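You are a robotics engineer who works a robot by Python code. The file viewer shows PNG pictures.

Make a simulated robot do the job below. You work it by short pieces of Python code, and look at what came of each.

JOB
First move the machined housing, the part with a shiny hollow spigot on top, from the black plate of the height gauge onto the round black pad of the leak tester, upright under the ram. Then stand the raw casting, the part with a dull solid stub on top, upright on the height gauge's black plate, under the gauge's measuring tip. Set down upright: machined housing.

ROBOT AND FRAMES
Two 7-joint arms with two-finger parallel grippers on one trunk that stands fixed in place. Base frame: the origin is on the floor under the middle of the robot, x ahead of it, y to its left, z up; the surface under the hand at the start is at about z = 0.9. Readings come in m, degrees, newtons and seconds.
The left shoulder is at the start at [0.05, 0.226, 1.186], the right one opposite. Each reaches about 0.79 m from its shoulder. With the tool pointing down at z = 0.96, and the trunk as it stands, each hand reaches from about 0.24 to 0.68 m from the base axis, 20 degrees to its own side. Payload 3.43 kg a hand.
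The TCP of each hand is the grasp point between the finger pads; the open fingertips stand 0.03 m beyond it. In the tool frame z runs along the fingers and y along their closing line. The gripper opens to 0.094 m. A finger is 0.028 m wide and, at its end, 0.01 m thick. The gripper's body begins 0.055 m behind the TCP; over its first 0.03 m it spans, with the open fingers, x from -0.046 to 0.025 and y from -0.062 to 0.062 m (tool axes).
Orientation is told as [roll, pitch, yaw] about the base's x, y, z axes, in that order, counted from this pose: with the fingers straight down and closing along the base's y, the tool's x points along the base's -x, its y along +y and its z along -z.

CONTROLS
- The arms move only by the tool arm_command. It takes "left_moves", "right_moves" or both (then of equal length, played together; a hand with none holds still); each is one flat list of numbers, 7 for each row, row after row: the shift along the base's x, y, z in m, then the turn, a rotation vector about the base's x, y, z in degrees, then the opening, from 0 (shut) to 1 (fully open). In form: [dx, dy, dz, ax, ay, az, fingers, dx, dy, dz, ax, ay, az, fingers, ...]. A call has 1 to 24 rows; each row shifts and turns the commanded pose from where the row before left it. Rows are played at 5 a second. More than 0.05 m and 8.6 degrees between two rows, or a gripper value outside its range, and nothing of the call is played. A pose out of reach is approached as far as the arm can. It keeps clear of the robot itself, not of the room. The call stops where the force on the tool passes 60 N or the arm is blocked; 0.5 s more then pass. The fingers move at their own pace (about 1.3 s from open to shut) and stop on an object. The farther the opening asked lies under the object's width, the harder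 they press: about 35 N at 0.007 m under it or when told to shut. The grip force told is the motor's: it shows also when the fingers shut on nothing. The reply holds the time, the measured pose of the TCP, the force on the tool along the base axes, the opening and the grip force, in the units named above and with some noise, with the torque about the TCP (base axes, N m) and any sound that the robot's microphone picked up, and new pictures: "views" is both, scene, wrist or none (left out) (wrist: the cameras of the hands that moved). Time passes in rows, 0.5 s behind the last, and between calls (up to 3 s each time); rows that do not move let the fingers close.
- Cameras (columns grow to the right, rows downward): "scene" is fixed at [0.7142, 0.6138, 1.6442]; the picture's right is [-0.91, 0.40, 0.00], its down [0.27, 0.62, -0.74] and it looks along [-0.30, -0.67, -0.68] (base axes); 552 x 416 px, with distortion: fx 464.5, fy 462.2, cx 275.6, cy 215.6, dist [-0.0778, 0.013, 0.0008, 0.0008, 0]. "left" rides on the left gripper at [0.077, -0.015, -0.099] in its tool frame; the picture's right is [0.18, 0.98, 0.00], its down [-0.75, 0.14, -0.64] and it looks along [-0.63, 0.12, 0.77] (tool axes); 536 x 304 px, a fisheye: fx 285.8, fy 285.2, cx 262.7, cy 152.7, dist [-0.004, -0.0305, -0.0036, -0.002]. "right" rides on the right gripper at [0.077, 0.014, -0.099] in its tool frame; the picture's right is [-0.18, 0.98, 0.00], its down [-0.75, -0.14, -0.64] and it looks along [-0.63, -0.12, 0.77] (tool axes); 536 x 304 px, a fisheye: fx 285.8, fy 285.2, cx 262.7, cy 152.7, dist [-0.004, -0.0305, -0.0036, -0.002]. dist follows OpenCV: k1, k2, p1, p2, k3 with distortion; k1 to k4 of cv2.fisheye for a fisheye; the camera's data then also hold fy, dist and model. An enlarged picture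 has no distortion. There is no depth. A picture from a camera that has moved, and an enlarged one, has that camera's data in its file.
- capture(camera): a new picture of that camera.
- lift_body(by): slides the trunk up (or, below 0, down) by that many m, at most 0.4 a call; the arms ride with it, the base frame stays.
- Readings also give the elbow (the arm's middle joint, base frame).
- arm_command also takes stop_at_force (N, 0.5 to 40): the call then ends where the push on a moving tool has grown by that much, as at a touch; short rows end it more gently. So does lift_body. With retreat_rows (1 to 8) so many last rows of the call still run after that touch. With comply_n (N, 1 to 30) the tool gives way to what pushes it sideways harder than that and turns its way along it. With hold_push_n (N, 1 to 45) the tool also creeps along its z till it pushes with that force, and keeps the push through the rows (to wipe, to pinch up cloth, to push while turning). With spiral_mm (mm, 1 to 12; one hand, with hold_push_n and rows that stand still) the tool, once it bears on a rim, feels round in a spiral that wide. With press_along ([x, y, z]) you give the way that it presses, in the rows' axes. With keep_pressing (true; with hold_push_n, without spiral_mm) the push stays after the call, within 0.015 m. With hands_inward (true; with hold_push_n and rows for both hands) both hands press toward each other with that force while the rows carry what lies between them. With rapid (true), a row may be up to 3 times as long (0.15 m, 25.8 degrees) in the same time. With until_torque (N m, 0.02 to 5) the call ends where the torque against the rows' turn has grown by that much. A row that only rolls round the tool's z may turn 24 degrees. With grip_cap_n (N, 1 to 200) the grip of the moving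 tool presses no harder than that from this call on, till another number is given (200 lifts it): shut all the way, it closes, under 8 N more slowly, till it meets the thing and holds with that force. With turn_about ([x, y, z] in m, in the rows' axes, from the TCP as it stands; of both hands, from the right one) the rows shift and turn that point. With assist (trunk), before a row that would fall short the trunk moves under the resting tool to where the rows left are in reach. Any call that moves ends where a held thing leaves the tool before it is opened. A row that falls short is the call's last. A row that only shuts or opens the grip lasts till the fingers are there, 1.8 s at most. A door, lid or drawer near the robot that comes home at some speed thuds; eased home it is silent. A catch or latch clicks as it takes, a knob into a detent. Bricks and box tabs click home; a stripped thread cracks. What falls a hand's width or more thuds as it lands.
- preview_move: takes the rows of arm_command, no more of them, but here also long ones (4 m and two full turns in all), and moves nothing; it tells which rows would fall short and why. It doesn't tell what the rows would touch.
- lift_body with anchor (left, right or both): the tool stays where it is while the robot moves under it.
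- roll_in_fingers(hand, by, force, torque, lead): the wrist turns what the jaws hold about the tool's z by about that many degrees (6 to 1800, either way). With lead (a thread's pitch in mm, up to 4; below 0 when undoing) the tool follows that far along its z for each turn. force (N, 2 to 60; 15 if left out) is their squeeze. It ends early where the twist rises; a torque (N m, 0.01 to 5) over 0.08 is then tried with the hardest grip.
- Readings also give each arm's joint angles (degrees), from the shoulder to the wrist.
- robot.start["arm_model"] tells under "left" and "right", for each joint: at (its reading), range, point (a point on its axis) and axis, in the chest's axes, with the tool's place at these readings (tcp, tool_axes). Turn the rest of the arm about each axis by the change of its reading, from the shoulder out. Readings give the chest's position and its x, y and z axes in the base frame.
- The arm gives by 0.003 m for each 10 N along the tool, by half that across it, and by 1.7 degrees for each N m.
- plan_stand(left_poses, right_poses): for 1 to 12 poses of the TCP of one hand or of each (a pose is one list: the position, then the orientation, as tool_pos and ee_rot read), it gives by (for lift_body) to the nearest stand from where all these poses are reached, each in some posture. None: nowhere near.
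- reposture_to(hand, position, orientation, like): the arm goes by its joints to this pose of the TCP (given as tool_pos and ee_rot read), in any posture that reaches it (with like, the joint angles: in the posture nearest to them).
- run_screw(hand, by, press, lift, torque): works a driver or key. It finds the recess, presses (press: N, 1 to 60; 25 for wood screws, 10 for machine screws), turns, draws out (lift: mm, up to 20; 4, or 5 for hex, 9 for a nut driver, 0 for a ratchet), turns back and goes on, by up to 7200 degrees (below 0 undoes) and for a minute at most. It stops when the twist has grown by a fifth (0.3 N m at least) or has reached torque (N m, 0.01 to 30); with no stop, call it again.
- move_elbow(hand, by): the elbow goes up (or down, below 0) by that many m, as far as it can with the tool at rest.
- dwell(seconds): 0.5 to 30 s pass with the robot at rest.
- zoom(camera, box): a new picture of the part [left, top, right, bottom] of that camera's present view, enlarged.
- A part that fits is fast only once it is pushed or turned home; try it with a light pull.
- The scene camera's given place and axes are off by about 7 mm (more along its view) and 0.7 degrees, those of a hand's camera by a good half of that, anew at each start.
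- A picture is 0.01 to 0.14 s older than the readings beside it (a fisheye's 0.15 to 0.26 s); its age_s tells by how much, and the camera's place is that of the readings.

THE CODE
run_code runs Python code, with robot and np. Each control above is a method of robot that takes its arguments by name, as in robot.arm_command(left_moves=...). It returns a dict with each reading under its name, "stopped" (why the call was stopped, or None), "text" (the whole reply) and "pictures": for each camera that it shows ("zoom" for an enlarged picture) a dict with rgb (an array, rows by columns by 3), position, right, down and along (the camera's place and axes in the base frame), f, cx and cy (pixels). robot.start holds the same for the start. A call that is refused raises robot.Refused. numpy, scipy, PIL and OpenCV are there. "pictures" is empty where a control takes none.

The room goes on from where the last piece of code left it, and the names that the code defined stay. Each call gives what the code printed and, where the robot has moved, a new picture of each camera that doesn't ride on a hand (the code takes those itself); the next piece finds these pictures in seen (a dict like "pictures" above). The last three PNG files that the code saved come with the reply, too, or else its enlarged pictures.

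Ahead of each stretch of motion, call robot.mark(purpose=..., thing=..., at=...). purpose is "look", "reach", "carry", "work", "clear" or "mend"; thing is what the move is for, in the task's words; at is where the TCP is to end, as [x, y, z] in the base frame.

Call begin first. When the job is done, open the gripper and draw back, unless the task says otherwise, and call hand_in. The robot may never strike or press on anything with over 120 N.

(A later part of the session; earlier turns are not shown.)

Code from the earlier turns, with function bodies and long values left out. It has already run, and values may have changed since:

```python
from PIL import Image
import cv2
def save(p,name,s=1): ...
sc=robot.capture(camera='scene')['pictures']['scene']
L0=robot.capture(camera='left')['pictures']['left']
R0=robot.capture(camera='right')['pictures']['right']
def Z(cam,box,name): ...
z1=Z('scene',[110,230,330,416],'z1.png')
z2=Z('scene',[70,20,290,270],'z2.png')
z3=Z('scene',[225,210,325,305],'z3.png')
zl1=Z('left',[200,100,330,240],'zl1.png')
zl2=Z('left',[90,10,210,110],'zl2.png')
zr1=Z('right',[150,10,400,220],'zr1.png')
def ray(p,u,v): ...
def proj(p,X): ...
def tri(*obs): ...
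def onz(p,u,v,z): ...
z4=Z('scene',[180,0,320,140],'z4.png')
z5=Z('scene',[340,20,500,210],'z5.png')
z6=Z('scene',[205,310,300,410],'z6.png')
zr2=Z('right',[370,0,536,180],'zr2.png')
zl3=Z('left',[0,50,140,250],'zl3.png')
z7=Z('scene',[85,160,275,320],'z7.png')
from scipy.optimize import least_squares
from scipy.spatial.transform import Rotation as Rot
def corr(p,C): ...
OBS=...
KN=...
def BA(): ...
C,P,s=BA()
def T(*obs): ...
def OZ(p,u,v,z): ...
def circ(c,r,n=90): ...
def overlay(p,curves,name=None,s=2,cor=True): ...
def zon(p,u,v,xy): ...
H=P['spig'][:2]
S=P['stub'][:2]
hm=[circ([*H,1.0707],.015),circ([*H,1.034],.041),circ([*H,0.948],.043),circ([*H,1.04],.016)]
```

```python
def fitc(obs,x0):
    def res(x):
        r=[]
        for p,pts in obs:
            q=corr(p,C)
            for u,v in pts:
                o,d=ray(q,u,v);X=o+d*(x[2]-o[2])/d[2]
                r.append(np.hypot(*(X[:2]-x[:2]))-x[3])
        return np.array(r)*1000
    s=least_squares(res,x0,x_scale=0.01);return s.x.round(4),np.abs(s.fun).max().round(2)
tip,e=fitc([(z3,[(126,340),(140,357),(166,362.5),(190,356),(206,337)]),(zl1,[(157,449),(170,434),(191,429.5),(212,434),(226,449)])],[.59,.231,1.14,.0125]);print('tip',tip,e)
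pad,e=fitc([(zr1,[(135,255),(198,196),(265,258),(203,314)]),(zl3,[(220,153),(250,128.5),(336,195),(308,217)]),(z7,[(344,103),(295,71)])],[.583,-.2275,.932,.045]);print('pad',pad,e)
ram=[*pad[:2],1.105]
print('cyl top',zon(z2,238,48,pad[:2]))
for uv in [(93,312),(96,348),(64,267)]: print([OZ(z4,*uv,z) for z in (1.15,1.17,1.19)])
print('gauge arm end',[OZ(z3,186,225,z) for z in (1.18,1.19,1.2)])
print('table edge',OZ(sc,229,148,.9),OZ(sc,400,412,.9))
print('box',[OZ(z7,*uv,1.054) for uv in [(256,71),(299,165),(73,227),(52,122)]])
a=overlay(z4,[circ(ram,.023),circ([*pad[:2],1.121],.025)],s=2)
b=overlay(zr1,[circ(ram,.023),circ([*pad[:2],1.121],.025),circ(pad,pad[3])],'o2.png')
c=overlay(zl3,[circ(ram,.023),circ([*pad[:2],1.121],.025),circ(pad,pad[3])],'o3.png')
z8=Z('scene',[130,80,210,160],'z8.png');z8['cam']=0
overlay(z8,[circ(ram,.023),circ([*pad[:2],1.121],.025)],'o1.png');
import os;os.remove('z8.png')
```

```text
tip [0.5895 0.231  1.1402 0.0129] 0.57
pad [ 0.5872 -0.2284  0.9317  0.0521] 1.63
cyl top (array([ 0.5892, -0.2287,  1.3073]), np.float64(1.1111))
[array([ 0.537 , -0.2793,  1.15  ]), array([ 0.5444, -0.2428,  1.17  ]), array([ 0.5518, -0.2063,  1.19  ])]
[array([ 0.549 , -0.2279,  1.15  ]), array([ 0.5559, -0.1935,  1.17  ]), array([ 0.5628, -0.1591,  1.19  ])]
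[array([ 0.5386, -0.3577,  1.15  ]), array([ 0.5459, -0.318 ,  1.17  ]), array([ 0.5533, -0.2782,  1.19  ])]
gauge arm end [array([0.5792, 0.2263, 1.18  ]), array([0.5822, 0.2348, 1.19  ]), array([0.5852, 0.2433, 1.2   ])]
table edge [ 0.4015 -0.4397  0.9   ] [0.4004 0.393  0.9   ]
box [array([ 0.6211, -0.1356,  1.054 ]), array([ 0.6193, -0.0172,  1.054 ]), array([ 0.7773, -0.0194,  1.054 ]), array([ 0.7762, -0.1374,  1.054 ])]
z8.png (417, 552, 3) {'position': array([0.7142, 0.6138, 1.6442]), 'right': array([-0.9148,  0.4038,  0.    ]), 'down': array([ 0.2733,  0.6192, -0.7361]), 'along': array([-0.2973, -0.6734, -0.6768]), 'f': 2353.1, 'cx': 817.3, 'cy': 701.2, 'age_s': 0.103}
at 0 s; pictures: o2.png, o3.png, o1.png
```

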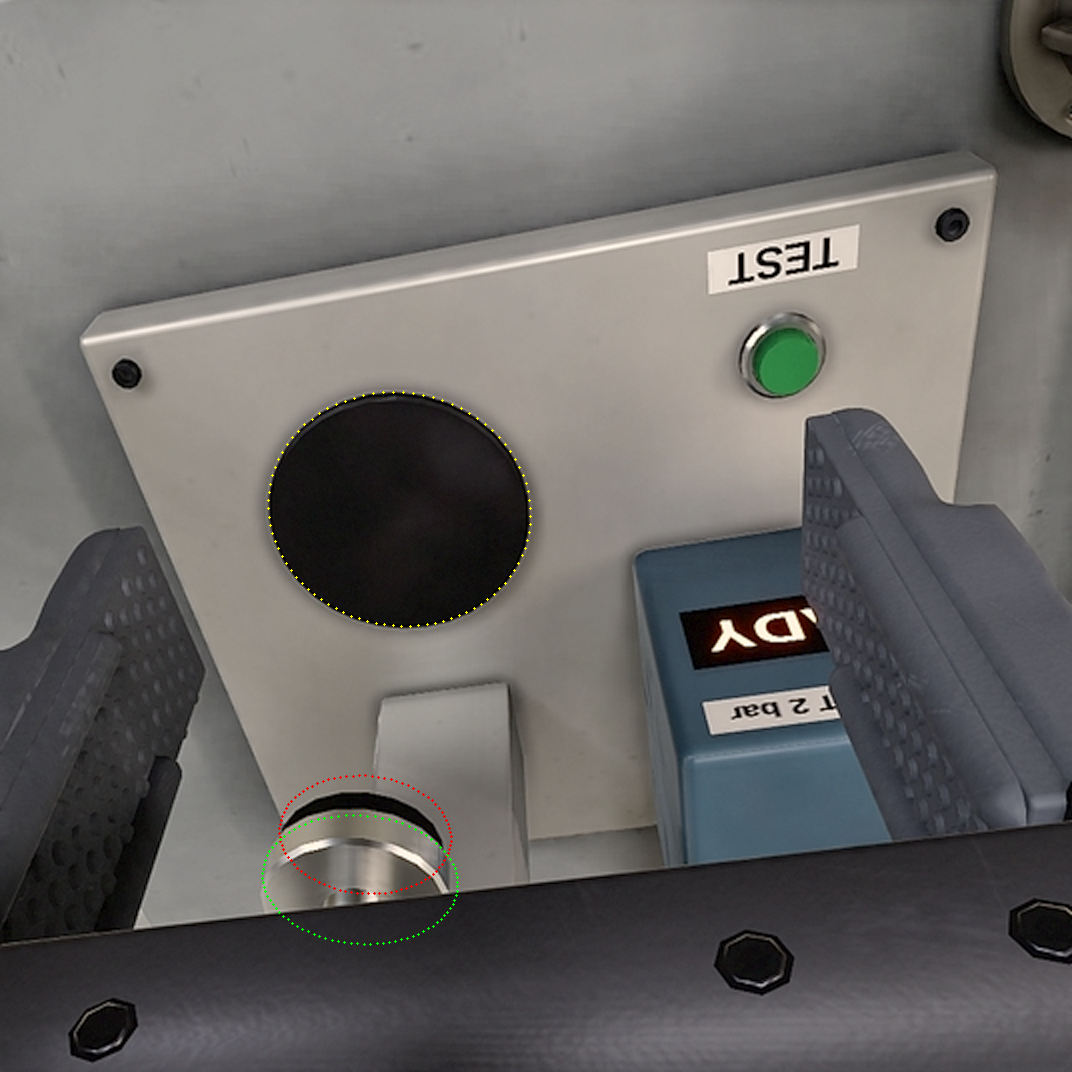

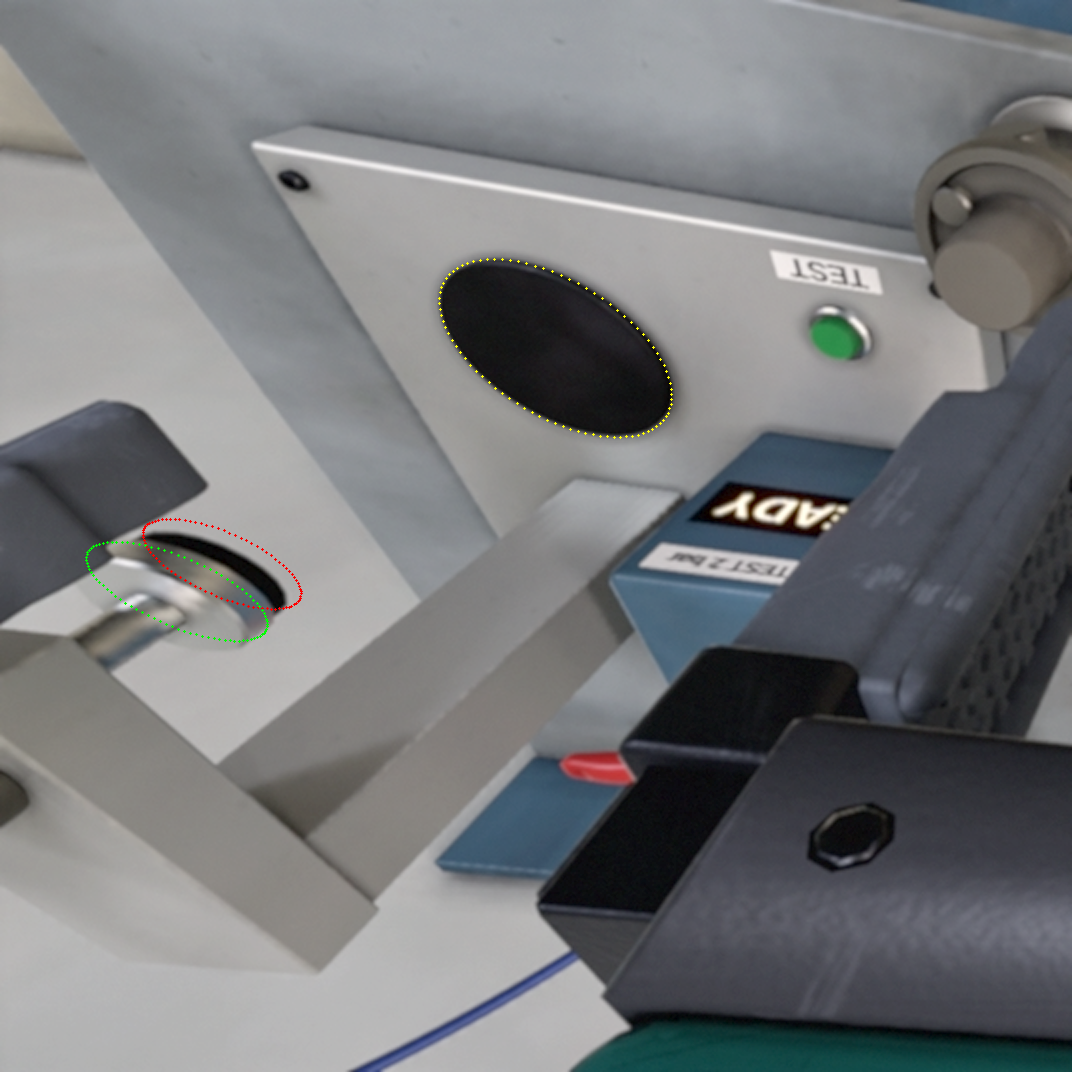

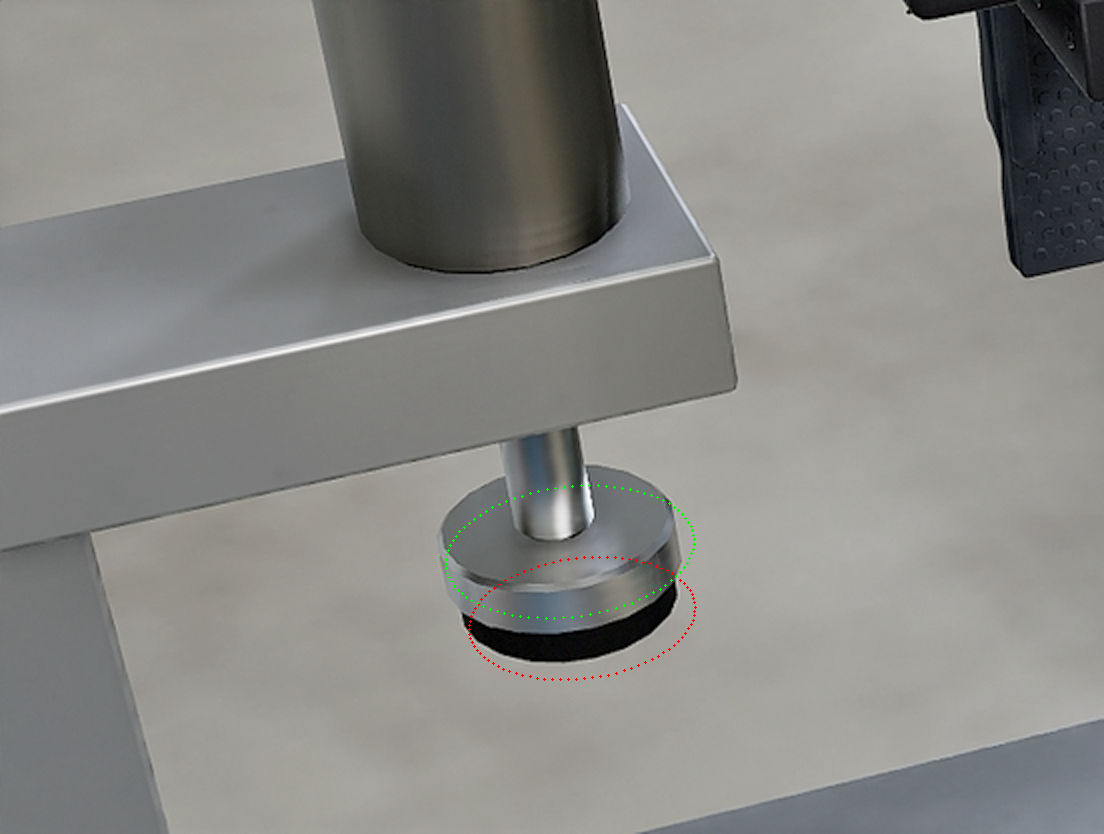

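```python
R00=np.diag([-1.,1,-1])
def RR(rpy): return Rot.from_euler('xyz',rpy,degrees=True)
def rows_to(p0,r0,wps):
    rows=[];p=np.array(p0,float);r=RR(r0)
    for q,e,g in wps:
        r2=RR(e);rows+=list(np.array(q)-p)+list(np.degrees((r2*r.inv()).as_rotvec()))+[g];p=np.array(q,float);r=r2
    return [float(x) for x in rows]
st=robot.start
for yaw in (25,35,45):
    d=np.array([np.cos(np.radians(yaw)),np.sin(np.radians(yaw)),0])
    g=np.array([*H,1.062])-0.005*d
    w=[(g-0.1*d+[0,0,.04],[0,-72,yaw],1),(g,[0,-72,yaw],1),([.53,.16,1.10],[0,-72,yaw],1),([.52,0.04,1.16],[0,-72,yaw],1),([.51,-.2,1.08],[0,-72,10],1),([.583,-.228,1.045],[0,-72,5],1)]
    r=robot.preview_move(right_moves=rows_to(st['right_tool_pos'],st['right_ee_rot'],w));print('R',yaw,r['text'])
print(r.keys())
w=[([.5,.27,1.1],[0,-72,-10],1),([.596,.261,1.062],[0,-72,-10],1),([.53,.25,1.09],[0,-72,-10],1),([.52,0.04,1.16],[0,-72,-30],1)]
print(robot.preview_move(left_moves=rows_to(st['left_tool_pos'],st['left_ee_rot'],w))['text'])
w=[([.41,.08,1.08],[0,-72,-40],1),([.455,.042,1.012],[0,-72,-40],1),([.455,.042,1.09],[0,-72,-40],1),([.52,.22,1.09],[0,-72,-15],1),([.585,.231,1.062],[0,-72,-10],1)]
print(robot.preview_move(left_moves=rows_to(st['left_tool_pos'],st['left_ee_rot'],w))['text'])
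```

```text
R 25 right hand would fall short: row 5, 6 (row 5: joint 5 at its end (1 is at the shoulder); short by 0.054 m and 3.0 degrees; another posture of the arm reaches the last pose; with assist the robot looks for a place from which the rows are in reach)
R 35 right hand would fall short: row 6 (row 6: joint 5 at its end (1 is at the shoulder); short by 0.082 m and 4.0 degrees; another posture of the arm reaches the last pose; with assist the robot looks for a place from which the rows are in reach)
R 45 right hand would fall short: row 6 (row 6: joint 5 at its end (1 is at the shoulder); short by 0.083 m and 4.0 degrees; another posture of the arm reaches the last pose; with assist the robot looks for a place from which the rows are in reach)
dict_keys(['stopped', 'text', 'right hand would fall short', 'pictures'])
every row is in reach
left hand would fall short: row 1 (row 1: joint 4 at its end (1 is at the shoulder); short by 0.048 m and 16.0 degrees; another posture of the arm reaches the last pose; with assist the robot looks for a place from which the rows are in reach)
at 0 s; pictures: scene
```

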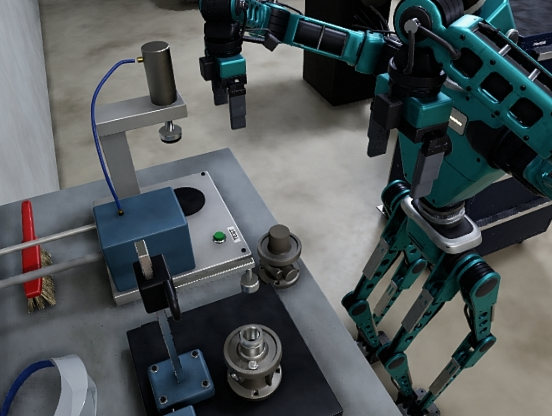

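```python
AM=st['arm_model']
def fk(h,q,chest=None):
    m=AM[h];chest=np.array(st['chest position'] if chest is None else chest)
    R=np.eye(3);t=np.zeros(3);pts=[]
    for i in range(7):
        a=np.array(m['axis'][i]);a=a/np.linalg.norm(a);p=np.array(m['point'][i])
        pts.append(R@p+t+chest)
        Ri=Rot.from_rotvec(a*np.radians(q[i]-m['at'][i])).as_matrix()
        t=t+R@(p-Ri@p);R=R@Ri
    return R@np.array(m['tcp'])+t+chest,R@np.array(m['tool_axes']).T,np.array(pts)
def ik(h,pos,rpy,q0,ez=None):
    m=AM[h];lo,hi=np.array(m['range']).T;Rt=RR(rpy).as_matrix()@R00
    def res(q):
        p,R,pts=fk(h,q)
        r=list((p-pos)*1000)+list(np.degrees(Rot.from_matrix(R@Rt.T).as_rotvec())*3)+list((q-q0)*0.01)
        if ez is not None: r.append((pts[3][2]-ez)*50)
        return r
    s=least_squares(res,np.clip(q0,lo+.01,hi-.01),bounds=(lo,hi),max_nfev=60)
    return s.x,np.linalg.norm(s.fun[:6])
def sim(h,w,q0=None,p0=None,r0=None):
    q=np.array(st[h+'_joint angles'] if q0 is None else q0,float);p=np.array(st[h+'_tool_pos'] if p0 is None else p0);r=RR(st[h+'_ee_rot'] if r0 is None else r0)
    for x,e,g in w:
        dv=(RR(e)*r.inv()).as_rotvec()
        for s_ in np.linspace(0,1,6)[1:]:
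            q,err=ik(h,p+(np.array(x)-p)*s_,(Rot.from_rotvec(dv*s_)*r).as_euler('xyz',degrees=True),q)
        p=np.array(x);r=RR(e);pts=fk(h,q)[2]
        print(np.round(x,3),e,q.round(0),round(err,1),'elb',pts[3].round(2),'wr',pts[5].round(2))
wA=[([.5,.28,1.1],[0,-70,-10],1),([.596,.261,1.062],[0,-70,-10],1),([.54,.25,1.09],[0,-70,-10],1),([.53,0.04,1.16],[0,-70,-25],1),([.53,-.18,1.08],[0,-70,-35],1),([.584,-.225,1.046],[0,-70,-35],1),
([.52,-.18,1.08],[0,-70,-35],1),([.455,.042,1.09],[0,-70,-30],1),([.455,.042,1.012],[0,-70,-30],1),([.455,.042,1.09],[0,-70,-30],1),([.52,.23,1.09],[0,-70,-15],1),([.585,.231,1.062],[0,-70,-10],1)]
sim('left',wA)
print(robot.preview_move(left_moves=rows_to(st['left_tool_pos'],st['left_ee_rot'],wA))['text'])
w=[([.52,.2,1.1],[0,-70,35],1),([.597,.257,1.062],[0,-70,35],1),([.53,.16,1.10],[0,-70,35],1),([.52,0.04,1.16],[0,-70,35],1),([.51,-.2,1.08],[0,-70,10],1),([.583,-.228,1.045],[0,-70,5],1)]
sim('right',w)
```

```text
[0.5  0.28 1.1 ] [0, -70, -10] [  96.   80. -102.  130.   22.  -42.   74.] 0.0 elb [0.12 0.52 1.19] wr [0.32 0.31 1.16]
[0.596 0.261 1.062] [0, -70, -10] [  90.   63. -101.  109.   16.  -36.   81.] 0.0 elb [0.21 0.49 1.18] wr [0.42 0.29 1.13]
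[0.54 0.25 1.09] [0, -70, -10] [  94.   69. -101.  123.   19.  -44.   79.] 0.0 elb [0.18 0.5  1.19] wr [0.36 0.28 1.15]
[0.53 0.04 1.16] [0, -70, -25] [102.  38. -95. 119.  31. -56.  79.] 0.0 elb [0.3  0.4  1.24] wr [0.37 0.12 1.22]
[ 0.53 -0.18  1.08] [0, -70, -35] [ 90.   1. -98.  89.  20. -53.  84.] 0.0 elb [0.35 0.21 1.18] wr [ 0.38 -0.08  1.14]
[ 0.584 -0.225  1.046] [0, -70, -35] [  86.  -11. -100.   64.   20.  -40.   81.] 0.0 elb [0.34 0.15 1.16] wr [ 0.44 -0.12  1.11]
[ 0.52 -0.18  1.08] [0, -70, -35] [ 90.   1. -98.  91.  19. -55.  85.] 0.0 elb [0.35 0.21 1.18] wr [ 0.37 -0.08  1.14]
[0.455 0.042 1.09 ] [0, -70, -30] [  93.   44. -100.  134.   14.  -60.   87.] 0.0 elb [0.28 0.42 1.19] wr [0.3  0.13 1.15]
[0.455 0.042 1.012] [0, -70, -30] [  81.   42. -105.  130.   -3.  -58.   92.] 0.0 elb [0.28 0.42 1.14] wr [0.3  0.13 1.08]
[0.455 0.042 1.09 ] [0, -70, -30] [  93.   44. -100.  134.   14.  -60.   87.] 0.0 elb [0.28 0.42 1.19] wr [0.3  0.13 1.15]
[0.52 0.23 1.09] [0, -70, -15] [  96.   71. -103.  127.   19.  -42.   78.] 0.0 elb [0.17 0.51 1.19] wr [0.35 0.28 1.15]
[0.585 0.231 1.062] [0, -70, -10] [  91.   60. -102.  112.   14.  -42.   84.] 0.0 elb [0.22 0.48 1.18] wr [0.41 0.26 1.13]
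every row is in reach
[0.52 0.2  1.1 ] [0, -70, 35] [  86.   -1.  -90.   88. -160.   57. -104.] 0.0 elb [ 0.35 -0.2   1.17] wr [0.37 0.1  1.16]
[0.597 0.257 1.062] [0, -70, 35] [  83.  -17.  -92.   52. -158.   37. -110.] 0.0 elb [ 0.33 -0.11  1.15] wr [0.45 0.15 1.13]
[0.53 0.16 1.1 ] [0, -70, 35] [  86.    6.  -90.   94. -159.   56. -105.] 0.0 elb [ 0.35 -0.24  1.17] wr [0.38 0.06 1.16]
[0.52 0.04 1.16] [0, -70, 35] [  93.   29.  -86.  113. -147.   54. -111.] 0.0 elb [ 0.33 -0.35  1.2 ] wr [ 0.37 -0.06  1.22]
[ 0.51 -0.2   1.08] [0, -70, 10] [  59.   63.  -65.  130. -164.   60. -111.] 0.1 elb [ 0.19 -0.49  1.11] wr [ 0.33 -0.23  1.15]
[ 0.583 -0.228  1.045] [0, -70, 5] [  36.   44.  -35.  113. -164.   57. -136.] 4.5 elb [ 0.2  -0.43  1.02] wr [ 0.41 -0.25  1.11]
at 0 s; pictures: scene
```

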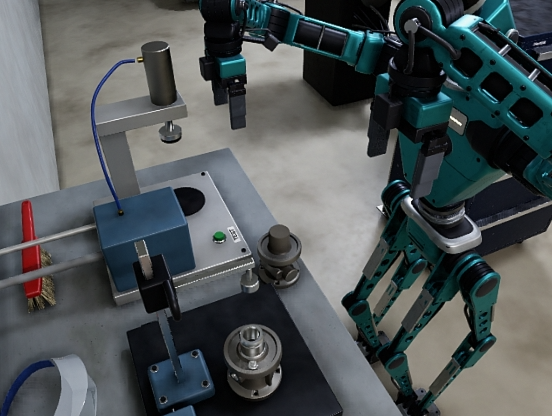

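```python
from scipy.interpolate import PchipInterpolator
def path_rows(p0,e0,g0,wps,n):
    X=np.array([[*p0,*e0,g0]]+[[*p,*e,g] for p,e,g in wps],float)
    seg=np.maximum(np.linalg.norm(np.diff(X[:,:3],axis=0),axis=1),1e-4)
    s=np.r_[0,np.cumsum(seg)]/seg.sum()
    f=PchipInterpolator(s,X)
    v=np.minimum(1,np.minimum(np.arange(n)+.7,n-np.arange(n)-.3)/max(1,n*.28))
    Y=f(np.clip(np.r_[0,np.cumsum(v)]/v.sum(),0,1));rows=[]
    for a,b in zip(Y[:-1],Y[1:]):
        rows+=list(b[:3]-a[:3])+list(np.degrees((RR(b[3:6])*RR(a[3:6]).inv()).as_rotvec()))+[min(1,max(0,b[6]))]
    return [float(x) for x in rows],Y
def tz(e): return RR(e).apply([0,0,-1])
# camera body's extent in the tool frame
for uv in [(360,127),(340,157),(336,103)]:
    o,d=ray(corr(z4,C),*uv);X=o+d*(-0.155-o[1])/d[1];print((R00@(X-np.array(st['right_tool_pos']))).round(3))
eH=[0,-72,-10]
gH=np.array([*H,1.059])-0.004*tz(eH)
pre=gH-0.085*tz(eH)
lm,Y=path_rows(st['left_tool_pos'],st['left_ee_rot'],1,[(pre,eH,1)],15)
rm,_=path_rows(st['right_tool_pos'],st['right_ee_rot'],1,[([.41,-.40,1.193],[0,0,0],1)],15)
pv=robot.preview_move(left_moves=lm,right_moves=rm)['text'];print(pre,pv)
if 'every row' in pv:
    robot.mark(purpose='reach',thing='machined housing',at=[float(x) for x in gH])
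    r=robot.arm_command(left_moves=lm,right_moves=rm,views='wrist');print(r['text'])
    L1=r['pictures']['left'];L1['cam']=1
    hm=[circ([*H,1.0707],.0155),circ([*H,1.033],.043),circ([*H,0.949],.043),circ([*H,1.045],.0175),circ(tip,tip[3])]
    overlay(L1,hm,'o1.png')
```

```text
[ 0.099  0.023 -0.114]
[ 0.085  0.023 -0.097]
[ 0.083  0.023 -0.132]
[0.51814825 0.2750917  1.08650251] every row is in reach
time_s: 3.5
left_tool_pos: [0.5168, 0.276, 1.0857]
left_ee_rot: [0.2, -72.0, -10.3]
left_force: [0.3, -0.4, 0.2]
left_moment: [-0.01, 0.01, 0.02]
left_grip_width: 0.0942
left_finger_force: 0.2
left_joint angles: [92.3, 77.1, -101.5, 126.7, 13.9, -40.1, 80.2]
left_elbow: [0.1366, 0.5166, 1.1842]
right_tool_pos: [0.408, -0.3989, 1.1946]
right_ee_rot: [-0.1, 0.0, 0.0]
right_force: [0.3, 0.3, 0.5]
right_moment: [0.01, 0.0, 0.0]
right_grip_width: 0.0939
right_finger_force: 0.0
right_joint angles: [122.4, 68.0, -94.7, 91.8, -76.3, 114.8, -153.7]
right_elbow: [0.1628, -0.5019, 1.2552]
left joints allow a turn about the tool's z of: [270.0, -100.0]
right joints allow a turn about the tool's z of: [330.0, -10.0]
trunk travel left (down, up): [-0.214, 0.053]
chest position: [-0.0001, 0.0017, 1.1868]
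chest axes: [[1.0, 0.0, -0.0001], [0.0, 1.0, -0.0001], [0.0001, 0.0001, 1.0]]
at 4 s; pictures: scene, o1.png
```

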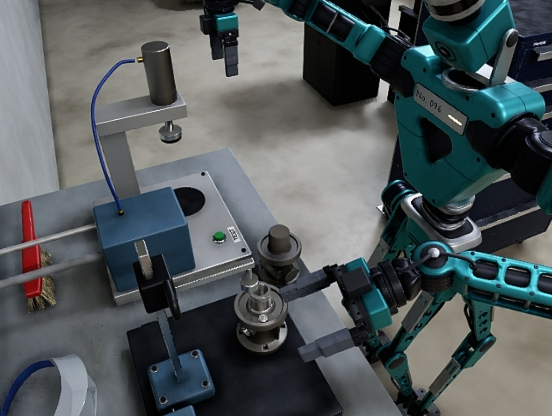

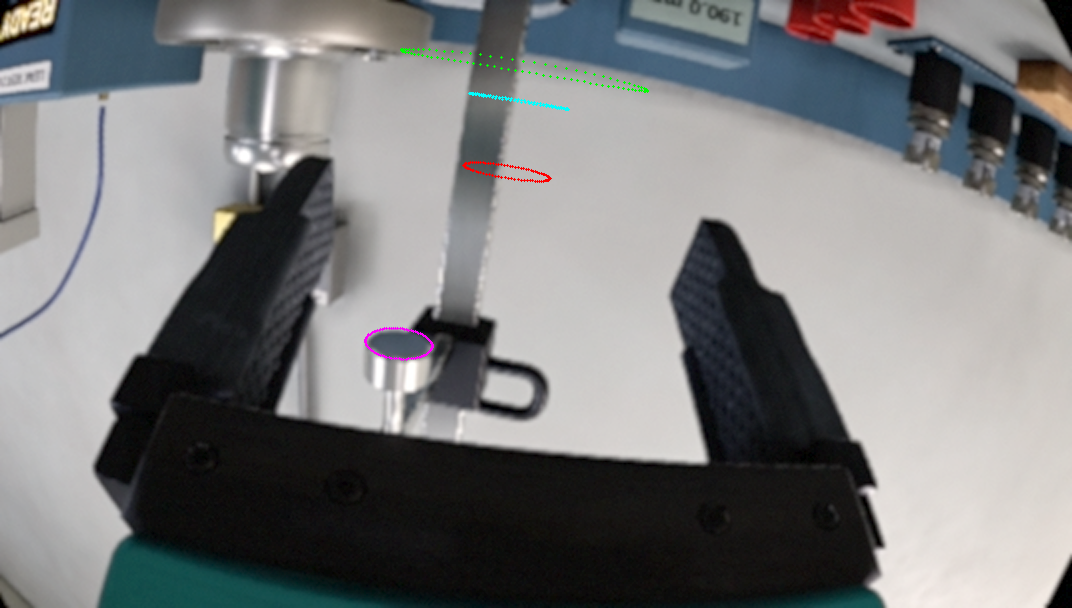

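```python
z9=Z('scene',[205,255,315,365],'z9.png');z9['cam']=0
zl4=Z('left',[50,0,250,200],'zl4.png');zl4['cam']=1
z10=Z('scene',[225,210,325,305],'z10.png');z10['cam']=0
```

```text
z9.png (417, 552, 3) {'position': array([0.7142, 0.6138, 1.6442]), 'right': array([-0.9148,  0.4038,  0.    ]), 'down': array([ 0.2733,  0.6192, -0.7361]), 'along': array([-0.2973, -0.6734, -0.6768]), 'f': 1732.0, 'cx': 335.0, 'cy': -147.9, 'age_s': 0.061}
zl4.png (536, 536, 3) {'position': array([0.3971, 0.2828, 1.043 ]), 'right': array([ 0.1158,  0.9779, -0.1739]), 'down': array([-0.3451,  0.2038,  0.9162]), 'along': array([ 0.9314, -0.046 ,  0.3611]), 'f': 494.7, 'cx': 557.9, 'cy': 416.0, 'age_s': 0.209}
z10.png (417, 552, 3) {'position': array([0.7142, 0.6138, 1.6442]), 'right': array([-0.9148,  0.4038,  0.    ]), 'down': array([ 0.2733,  0.6192, -0.7361]), 'along': array([-0.2973, -0.6734, -0.6768]), 'f': 2022.7, 'cx': 278.5, 'cy': 24.4, 'age_s': 0.061}
at 4 s; pictures: z9.png, zl4.png, z10.png
```

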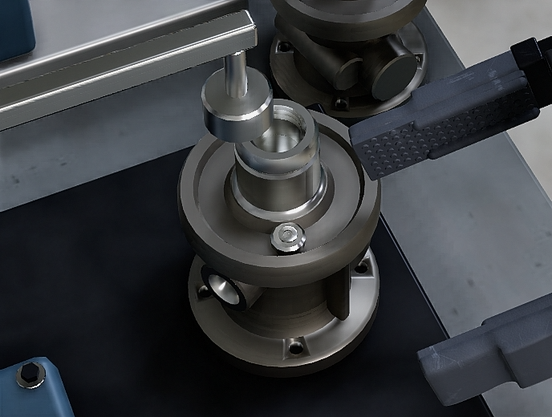

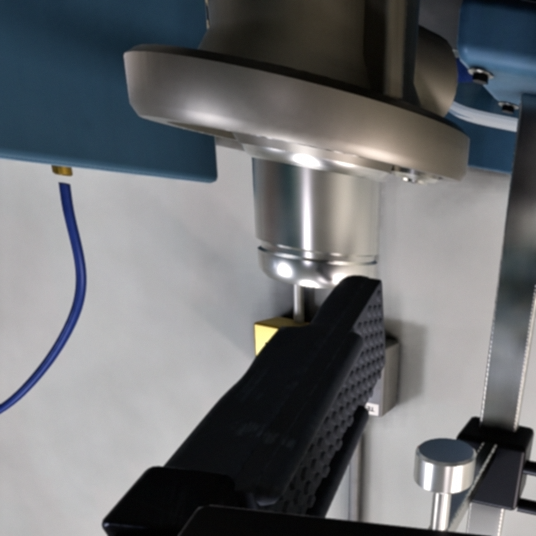

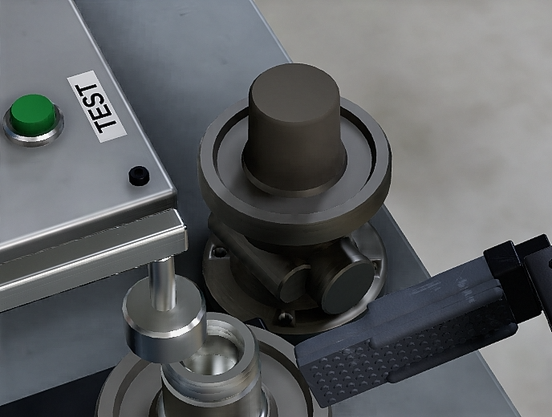

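```python
H2=OZ(z9,277,131,1.0707)[:2];print(H2,OZ(z9,280,180,1.033),'plug',OZ(z9,288,235,1.0363))
print(T((z9,277,131),(zl4,320,277)))
def hmod(H,dz=0): return [circ([*H,1.0707+dz],.0155),circ([*H,1.033+dz],.043),circ([*H,0.949+dz],.043),circ([*H,1.045+dz],.0175)]
def fing(r):
    R=RR(r['left_ee_rot']).as_matrix()@R00;w=r['left_grip_width']/2;pts=[]
    for y in (-w,w):
        for x in np.linspace(-.014,.014,15): pts.append([x,y,.03])
        for z in np.linspace(-.03,.03,25): pts+= [[-.014,y,z],[.014,y,z]]
    return np.array(pts)@R.T+np.array(r['left_tool_pos'])
overlay(z9,hmod(H2)+[fing(r)],'o1.png');overlay(zl4,hmod(H2)+[fing(r),circ(tip,tip[3])],'o2.png');
```

```text
[0.5601 0.1924] [0.5585 0.1895 1.033 ] plug [0.567  0.2192 1.0363]
(array([0.56  , 0.1924, 1.0715]), [0.0006, 0.0006])
at 4 s; pictures: o1.png, o2.png
```

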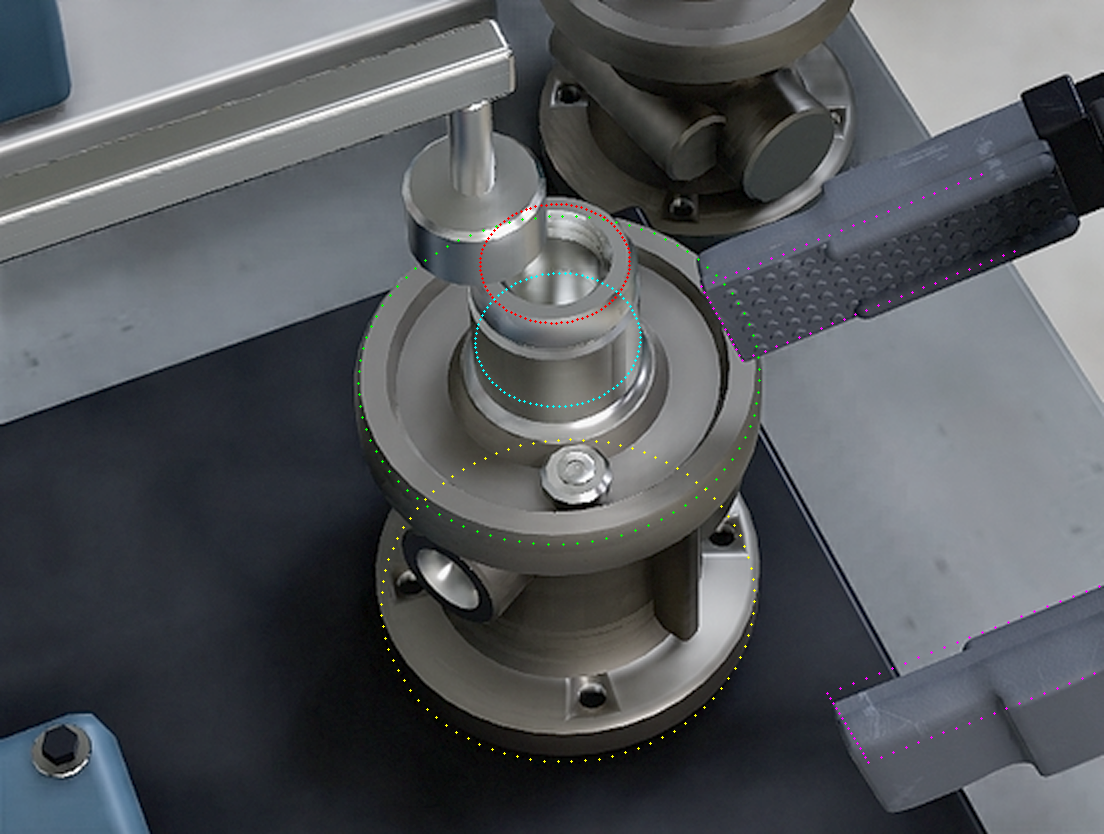

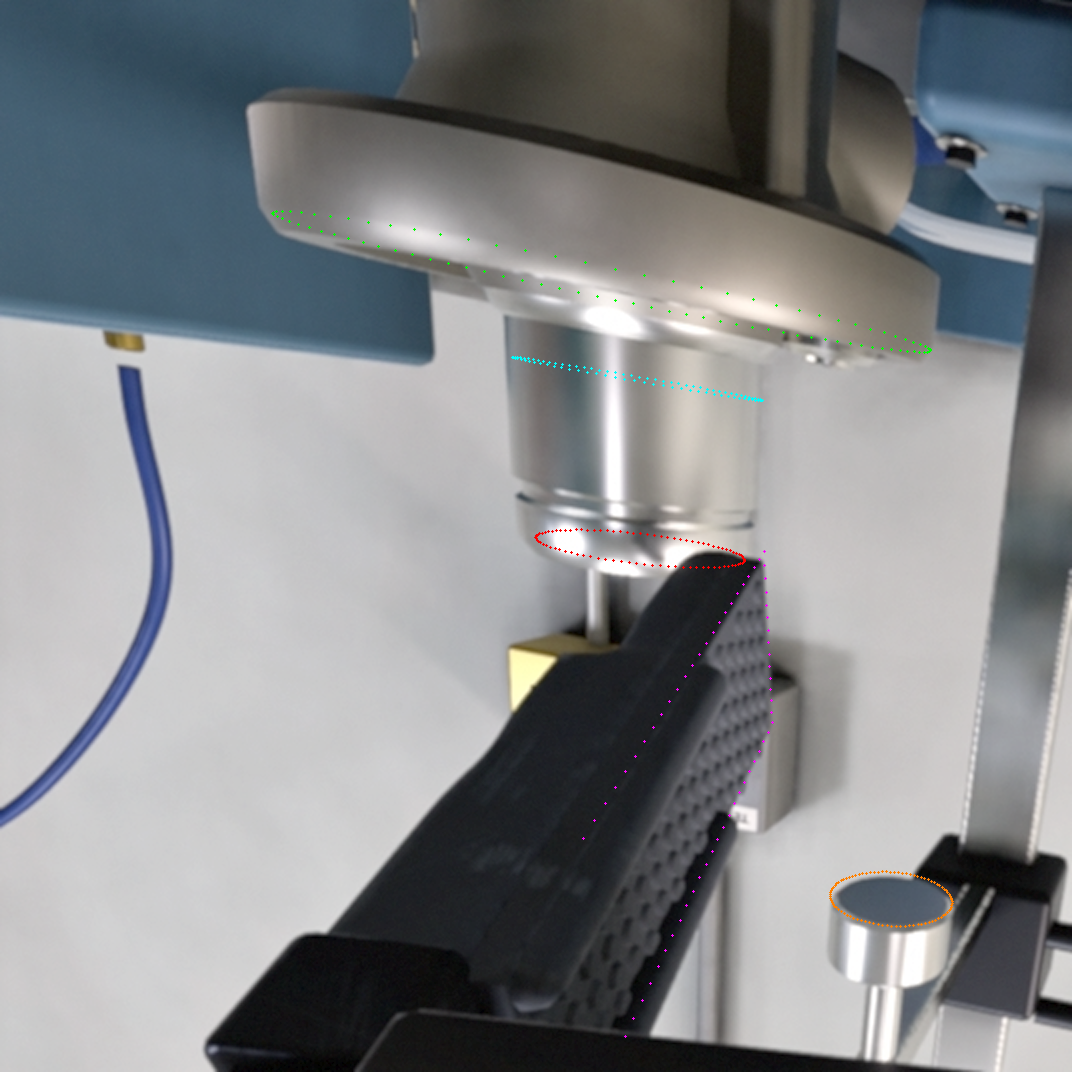

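```python
H2=np.array([.5595,.1918])
eH=[0,-72,-20]
gH=np.array([*H2,1.059])-0.004*tz(eH)
def go(wps,n,g0,hold=0,**kw):
    global r
    lm,Y=path_rows(r['left_tool_pos'],r['left_ee_rot'],g0,wps,n)
    lm+=[0,0,0,0,0,0,float(wps[-1][2])]*hold
    pv=robot.preview_move(left_moves=lm)['text']
    if 'every row' not in pv: raise Exception(pv)
    r=robot.arm_command(left_moves=lm,**kw)
    print('\n'.join(l for l in r['text'].split('\n') if not l.startswith(('right','trunk','chest axes'))));print('stopped',r['stopped'])
    return r
robot.mark(purpose='reach',thing='machined housing',at=[float(x) for x in gH])
go([(gH-0.064*tz(eH)+[0,0.003,0],eH,1),(gH,eH,1)],12,1,views='wrist')
z9=Z('scene',[205,255,315,365],'z9.png');z9['cam']=0
zl4=Z('left',[130,0,400,240],'zl4.png');zl4['cam']=1
overlay(z9,hmod(H2,.001)+[fing(r)],'o1.png');overlay(zl4,hmod(H2,.001)+[fing(r),circ(tip,tip[3])],'o2.png');
os.remove('z9.png');os.remove('zl4.png');print(gH)
```

```text
time_s: 6.2
left_tool_pos: [0.5571, 0.1922, 1.06]
left_ee_rot: [0.3, -71.9, -20.2]
left_force: [0.8, -0.3, 0.2]
left_moment: [0.0, -0.02, 0.01]
left_grip_width: 0.0942
left_finger_force: 0.1
left_joint angles: [88.5, 61.5, -101.5, 117.5, 8.8, -36.3, 84.0]
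left_elbow: [0.2149, 0.4805, 1.1794]
left joints allow a turn about the tool's z of: [300.0, -200.0]
chest position: [0.0001, 0.0002, 1.1868]
stopped None
z9.png (417, 552, 3) {'position': array([0.7142, 0.6138, 1.6442]), 'right': array([-0.9148,  0.4038,  0.    ]), 'down': array([ 0.2733,  0.6192, -0.7361]), 'along': array([-0.2973, -0.6734, -0.6768]), 'f': 1732.0, 'cx': 335.0, 'cy': -147.9, 'age_s': 0.098}
zl4.png (536, 536, 3) {'position': array([0.4398, 0.2189, 1.0183]), 'right': array([ 0.2813,  0.9437, -0.1739]), 'down': array([-0.306 ,  0.26  ,  0.9158]), 'along': array([ 0.9095, -0.2044,  0.362 ]), 'f': 459.9, 'cx': 262.2, 'cy': 340.6, 'age_s': 0.213}
[0.5559252  0.19310112 1.06023607]
at 6 s; pictures: scene, o1.png, o2.png
```

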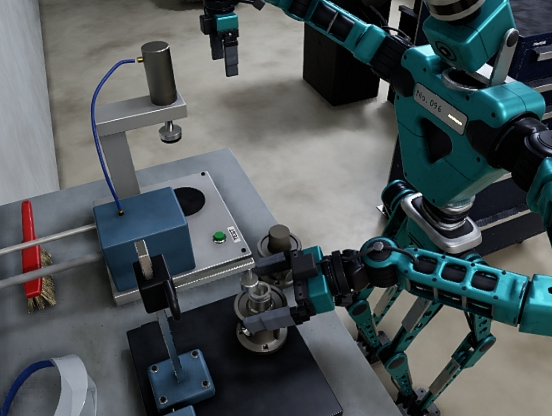

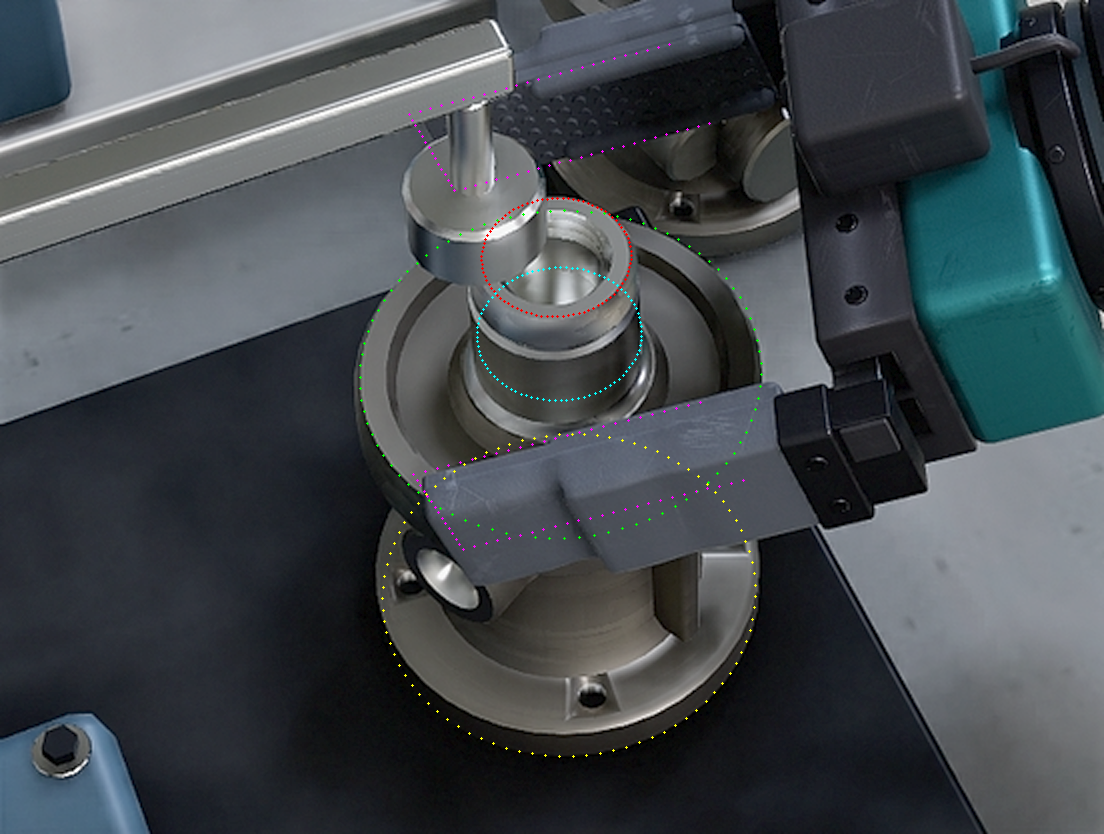

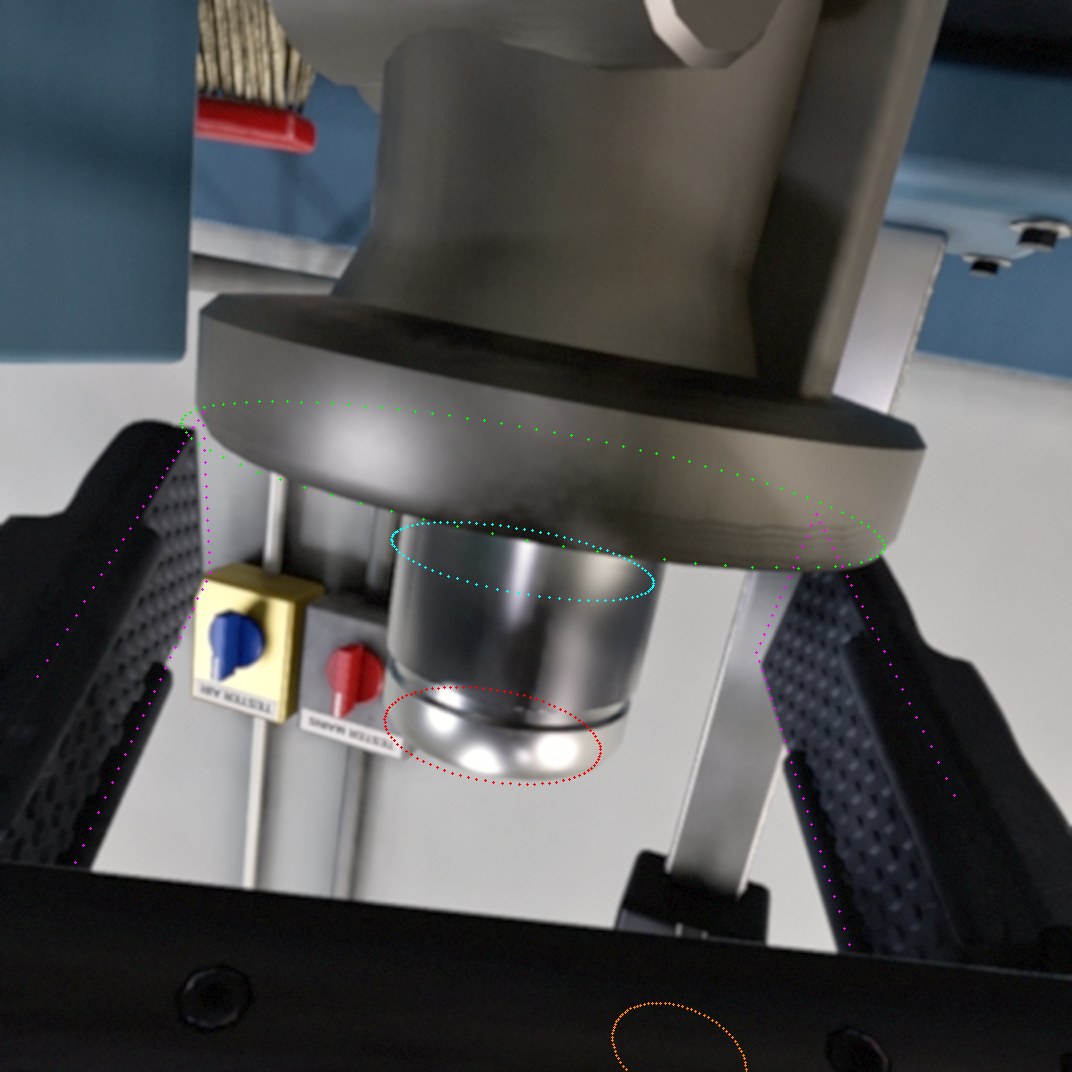

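```python
r=robot.arm_command(left_moves=[0,0,0,0,0,0,0]);print({k:r[k] for k in ('left_tool_pos','left_ee_rot','left_force','left_moment','left_grip_width','left_finger_force','stopped')})
rg=r
if 0.028<r['left_grip_width']<0.04:
    za=robot.zoom(camera='left',box=[130,0,400,240])['pictures']['zoom'];za['cam']=1
    robot.mark(purpose='carry',thing='machined housing',at=[.586,-.227,1.044])
    go([(np.array(r['left_tool_pos'])+[-.002,-.004,.03],eH,0)],4,0)
    zb=robot.zoom(camera='left',box=[130,0,400,240])['pictures']['zoom'];zb['cam']=1
    Image.fromarray(np.hstack([za['rgb'],zb['rgb']]).astype(np.uint8)).save('o1.png')
```

```text
{'left_tool_pos': [0.5569, 0.192, 1.06], 'left_ee_rot': [0.2, -71.9, -20.1], 'left_force': [-0.9, -0.8, -0.5], 'left_moment': [0.03, -0.01, 0.01], 'left_grip_width': 0.0413, 'left_finger_force': 34.7, 'stopped': None}
at 8 s; pictures: scene
```

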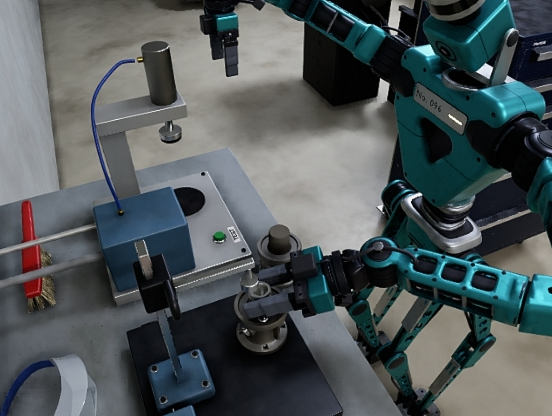

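```python
rr_=robot.zoom(camera='left',box=[180,80,340,220]);print(rr_['text']);za=rr_['pictures']['zoom'];za['cam']=1
overlay(za,[],'o2.png')
zs=robot.zoom(camera='scene',box=[228,260,308,330])['pictures']['zoom'];zs['cam']=0
overlay(zs,[],'o1.png');
```

```text
3.18 times; it has an f, cx and cy of its own
at 8 s; pictures: o2.png, o1.png
```

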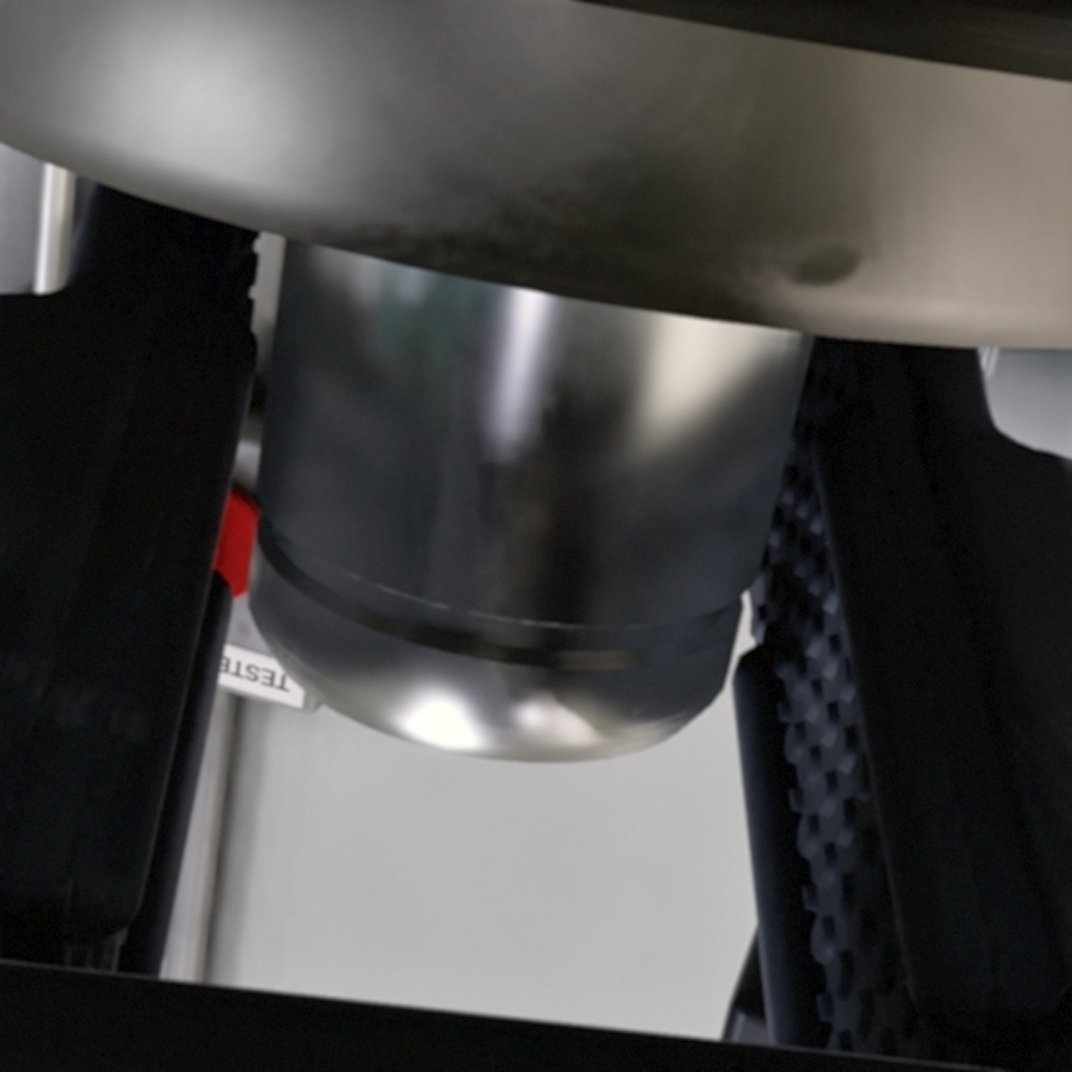

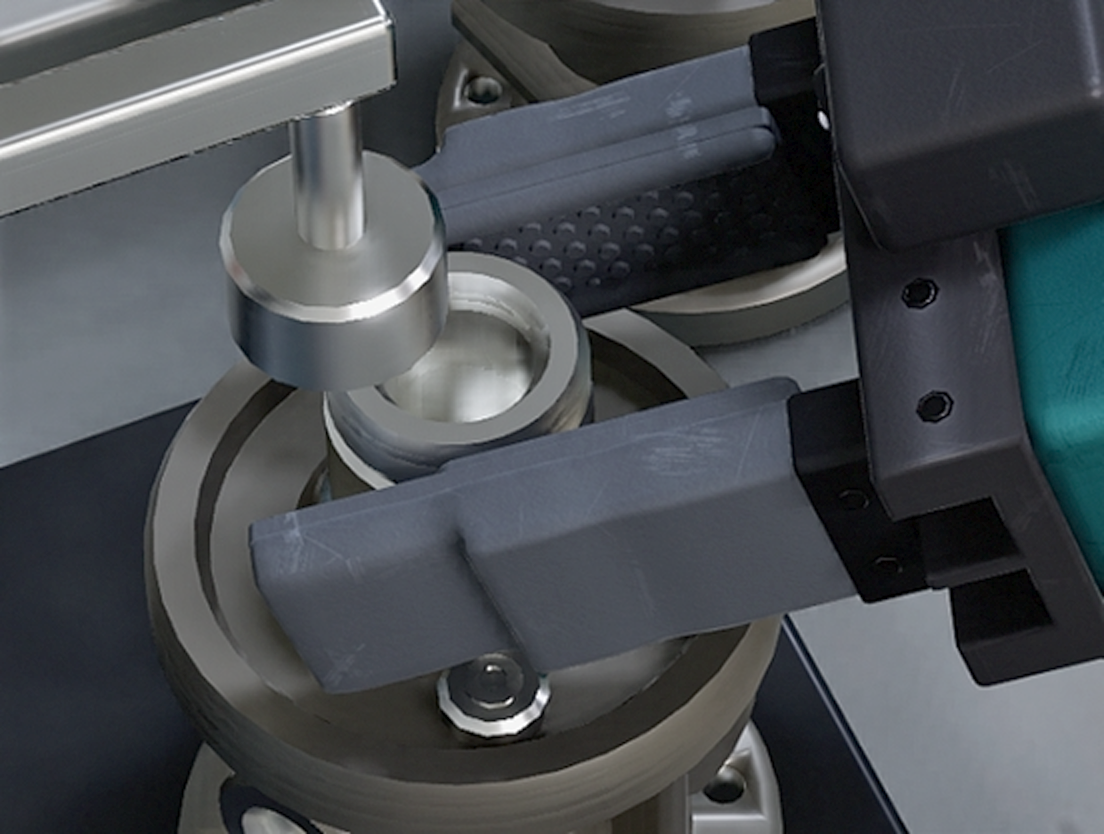

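```python
za=robot.zoom(camera='left',box=[130,0,400,240])['pictures']['zoom'];za['cam']=1
robot.mark(purpose='carry',thing='machined housing',at=[.586,-.227,1.044])
go([(np.array(r['left_tool_pos'])+[-.001,-.002,.025],eH,0)],5,0)
zb=robot.zoom(camera='left',box=[130,0,400,240])['pictures']['zoom'];zb['cam']=1
Image.fromarray(np.hstack([za['rgb'],zb['rgb']]).astype(np.uint8)).save('o1.png')
```

```text
time_s: 9.2
left_tool_pos: [0.5559, 0.1899, 1.0876]
left_ee_rot: [0.2, -71.8, -20.1]
left_force: [-0.8, 0.1, -8.0]
left_moment: [0.03, 0.06, 0.03]
left_grip_width: 0.0413
left_finger_force: 35.3
left_joint angles: [93.7, 61.6, -102.9, 118.6, 14.7, -37.1, 81.3]
left_elbow: [0.2123, 0.4815, 1.1965]
left joints allow a turn about the tool's z of: [290.0, -210.0]
chest position: [-0.0003, 0.0003, 1.1878]
stopped None
at 9 s; pictures: scene, o1.png
```

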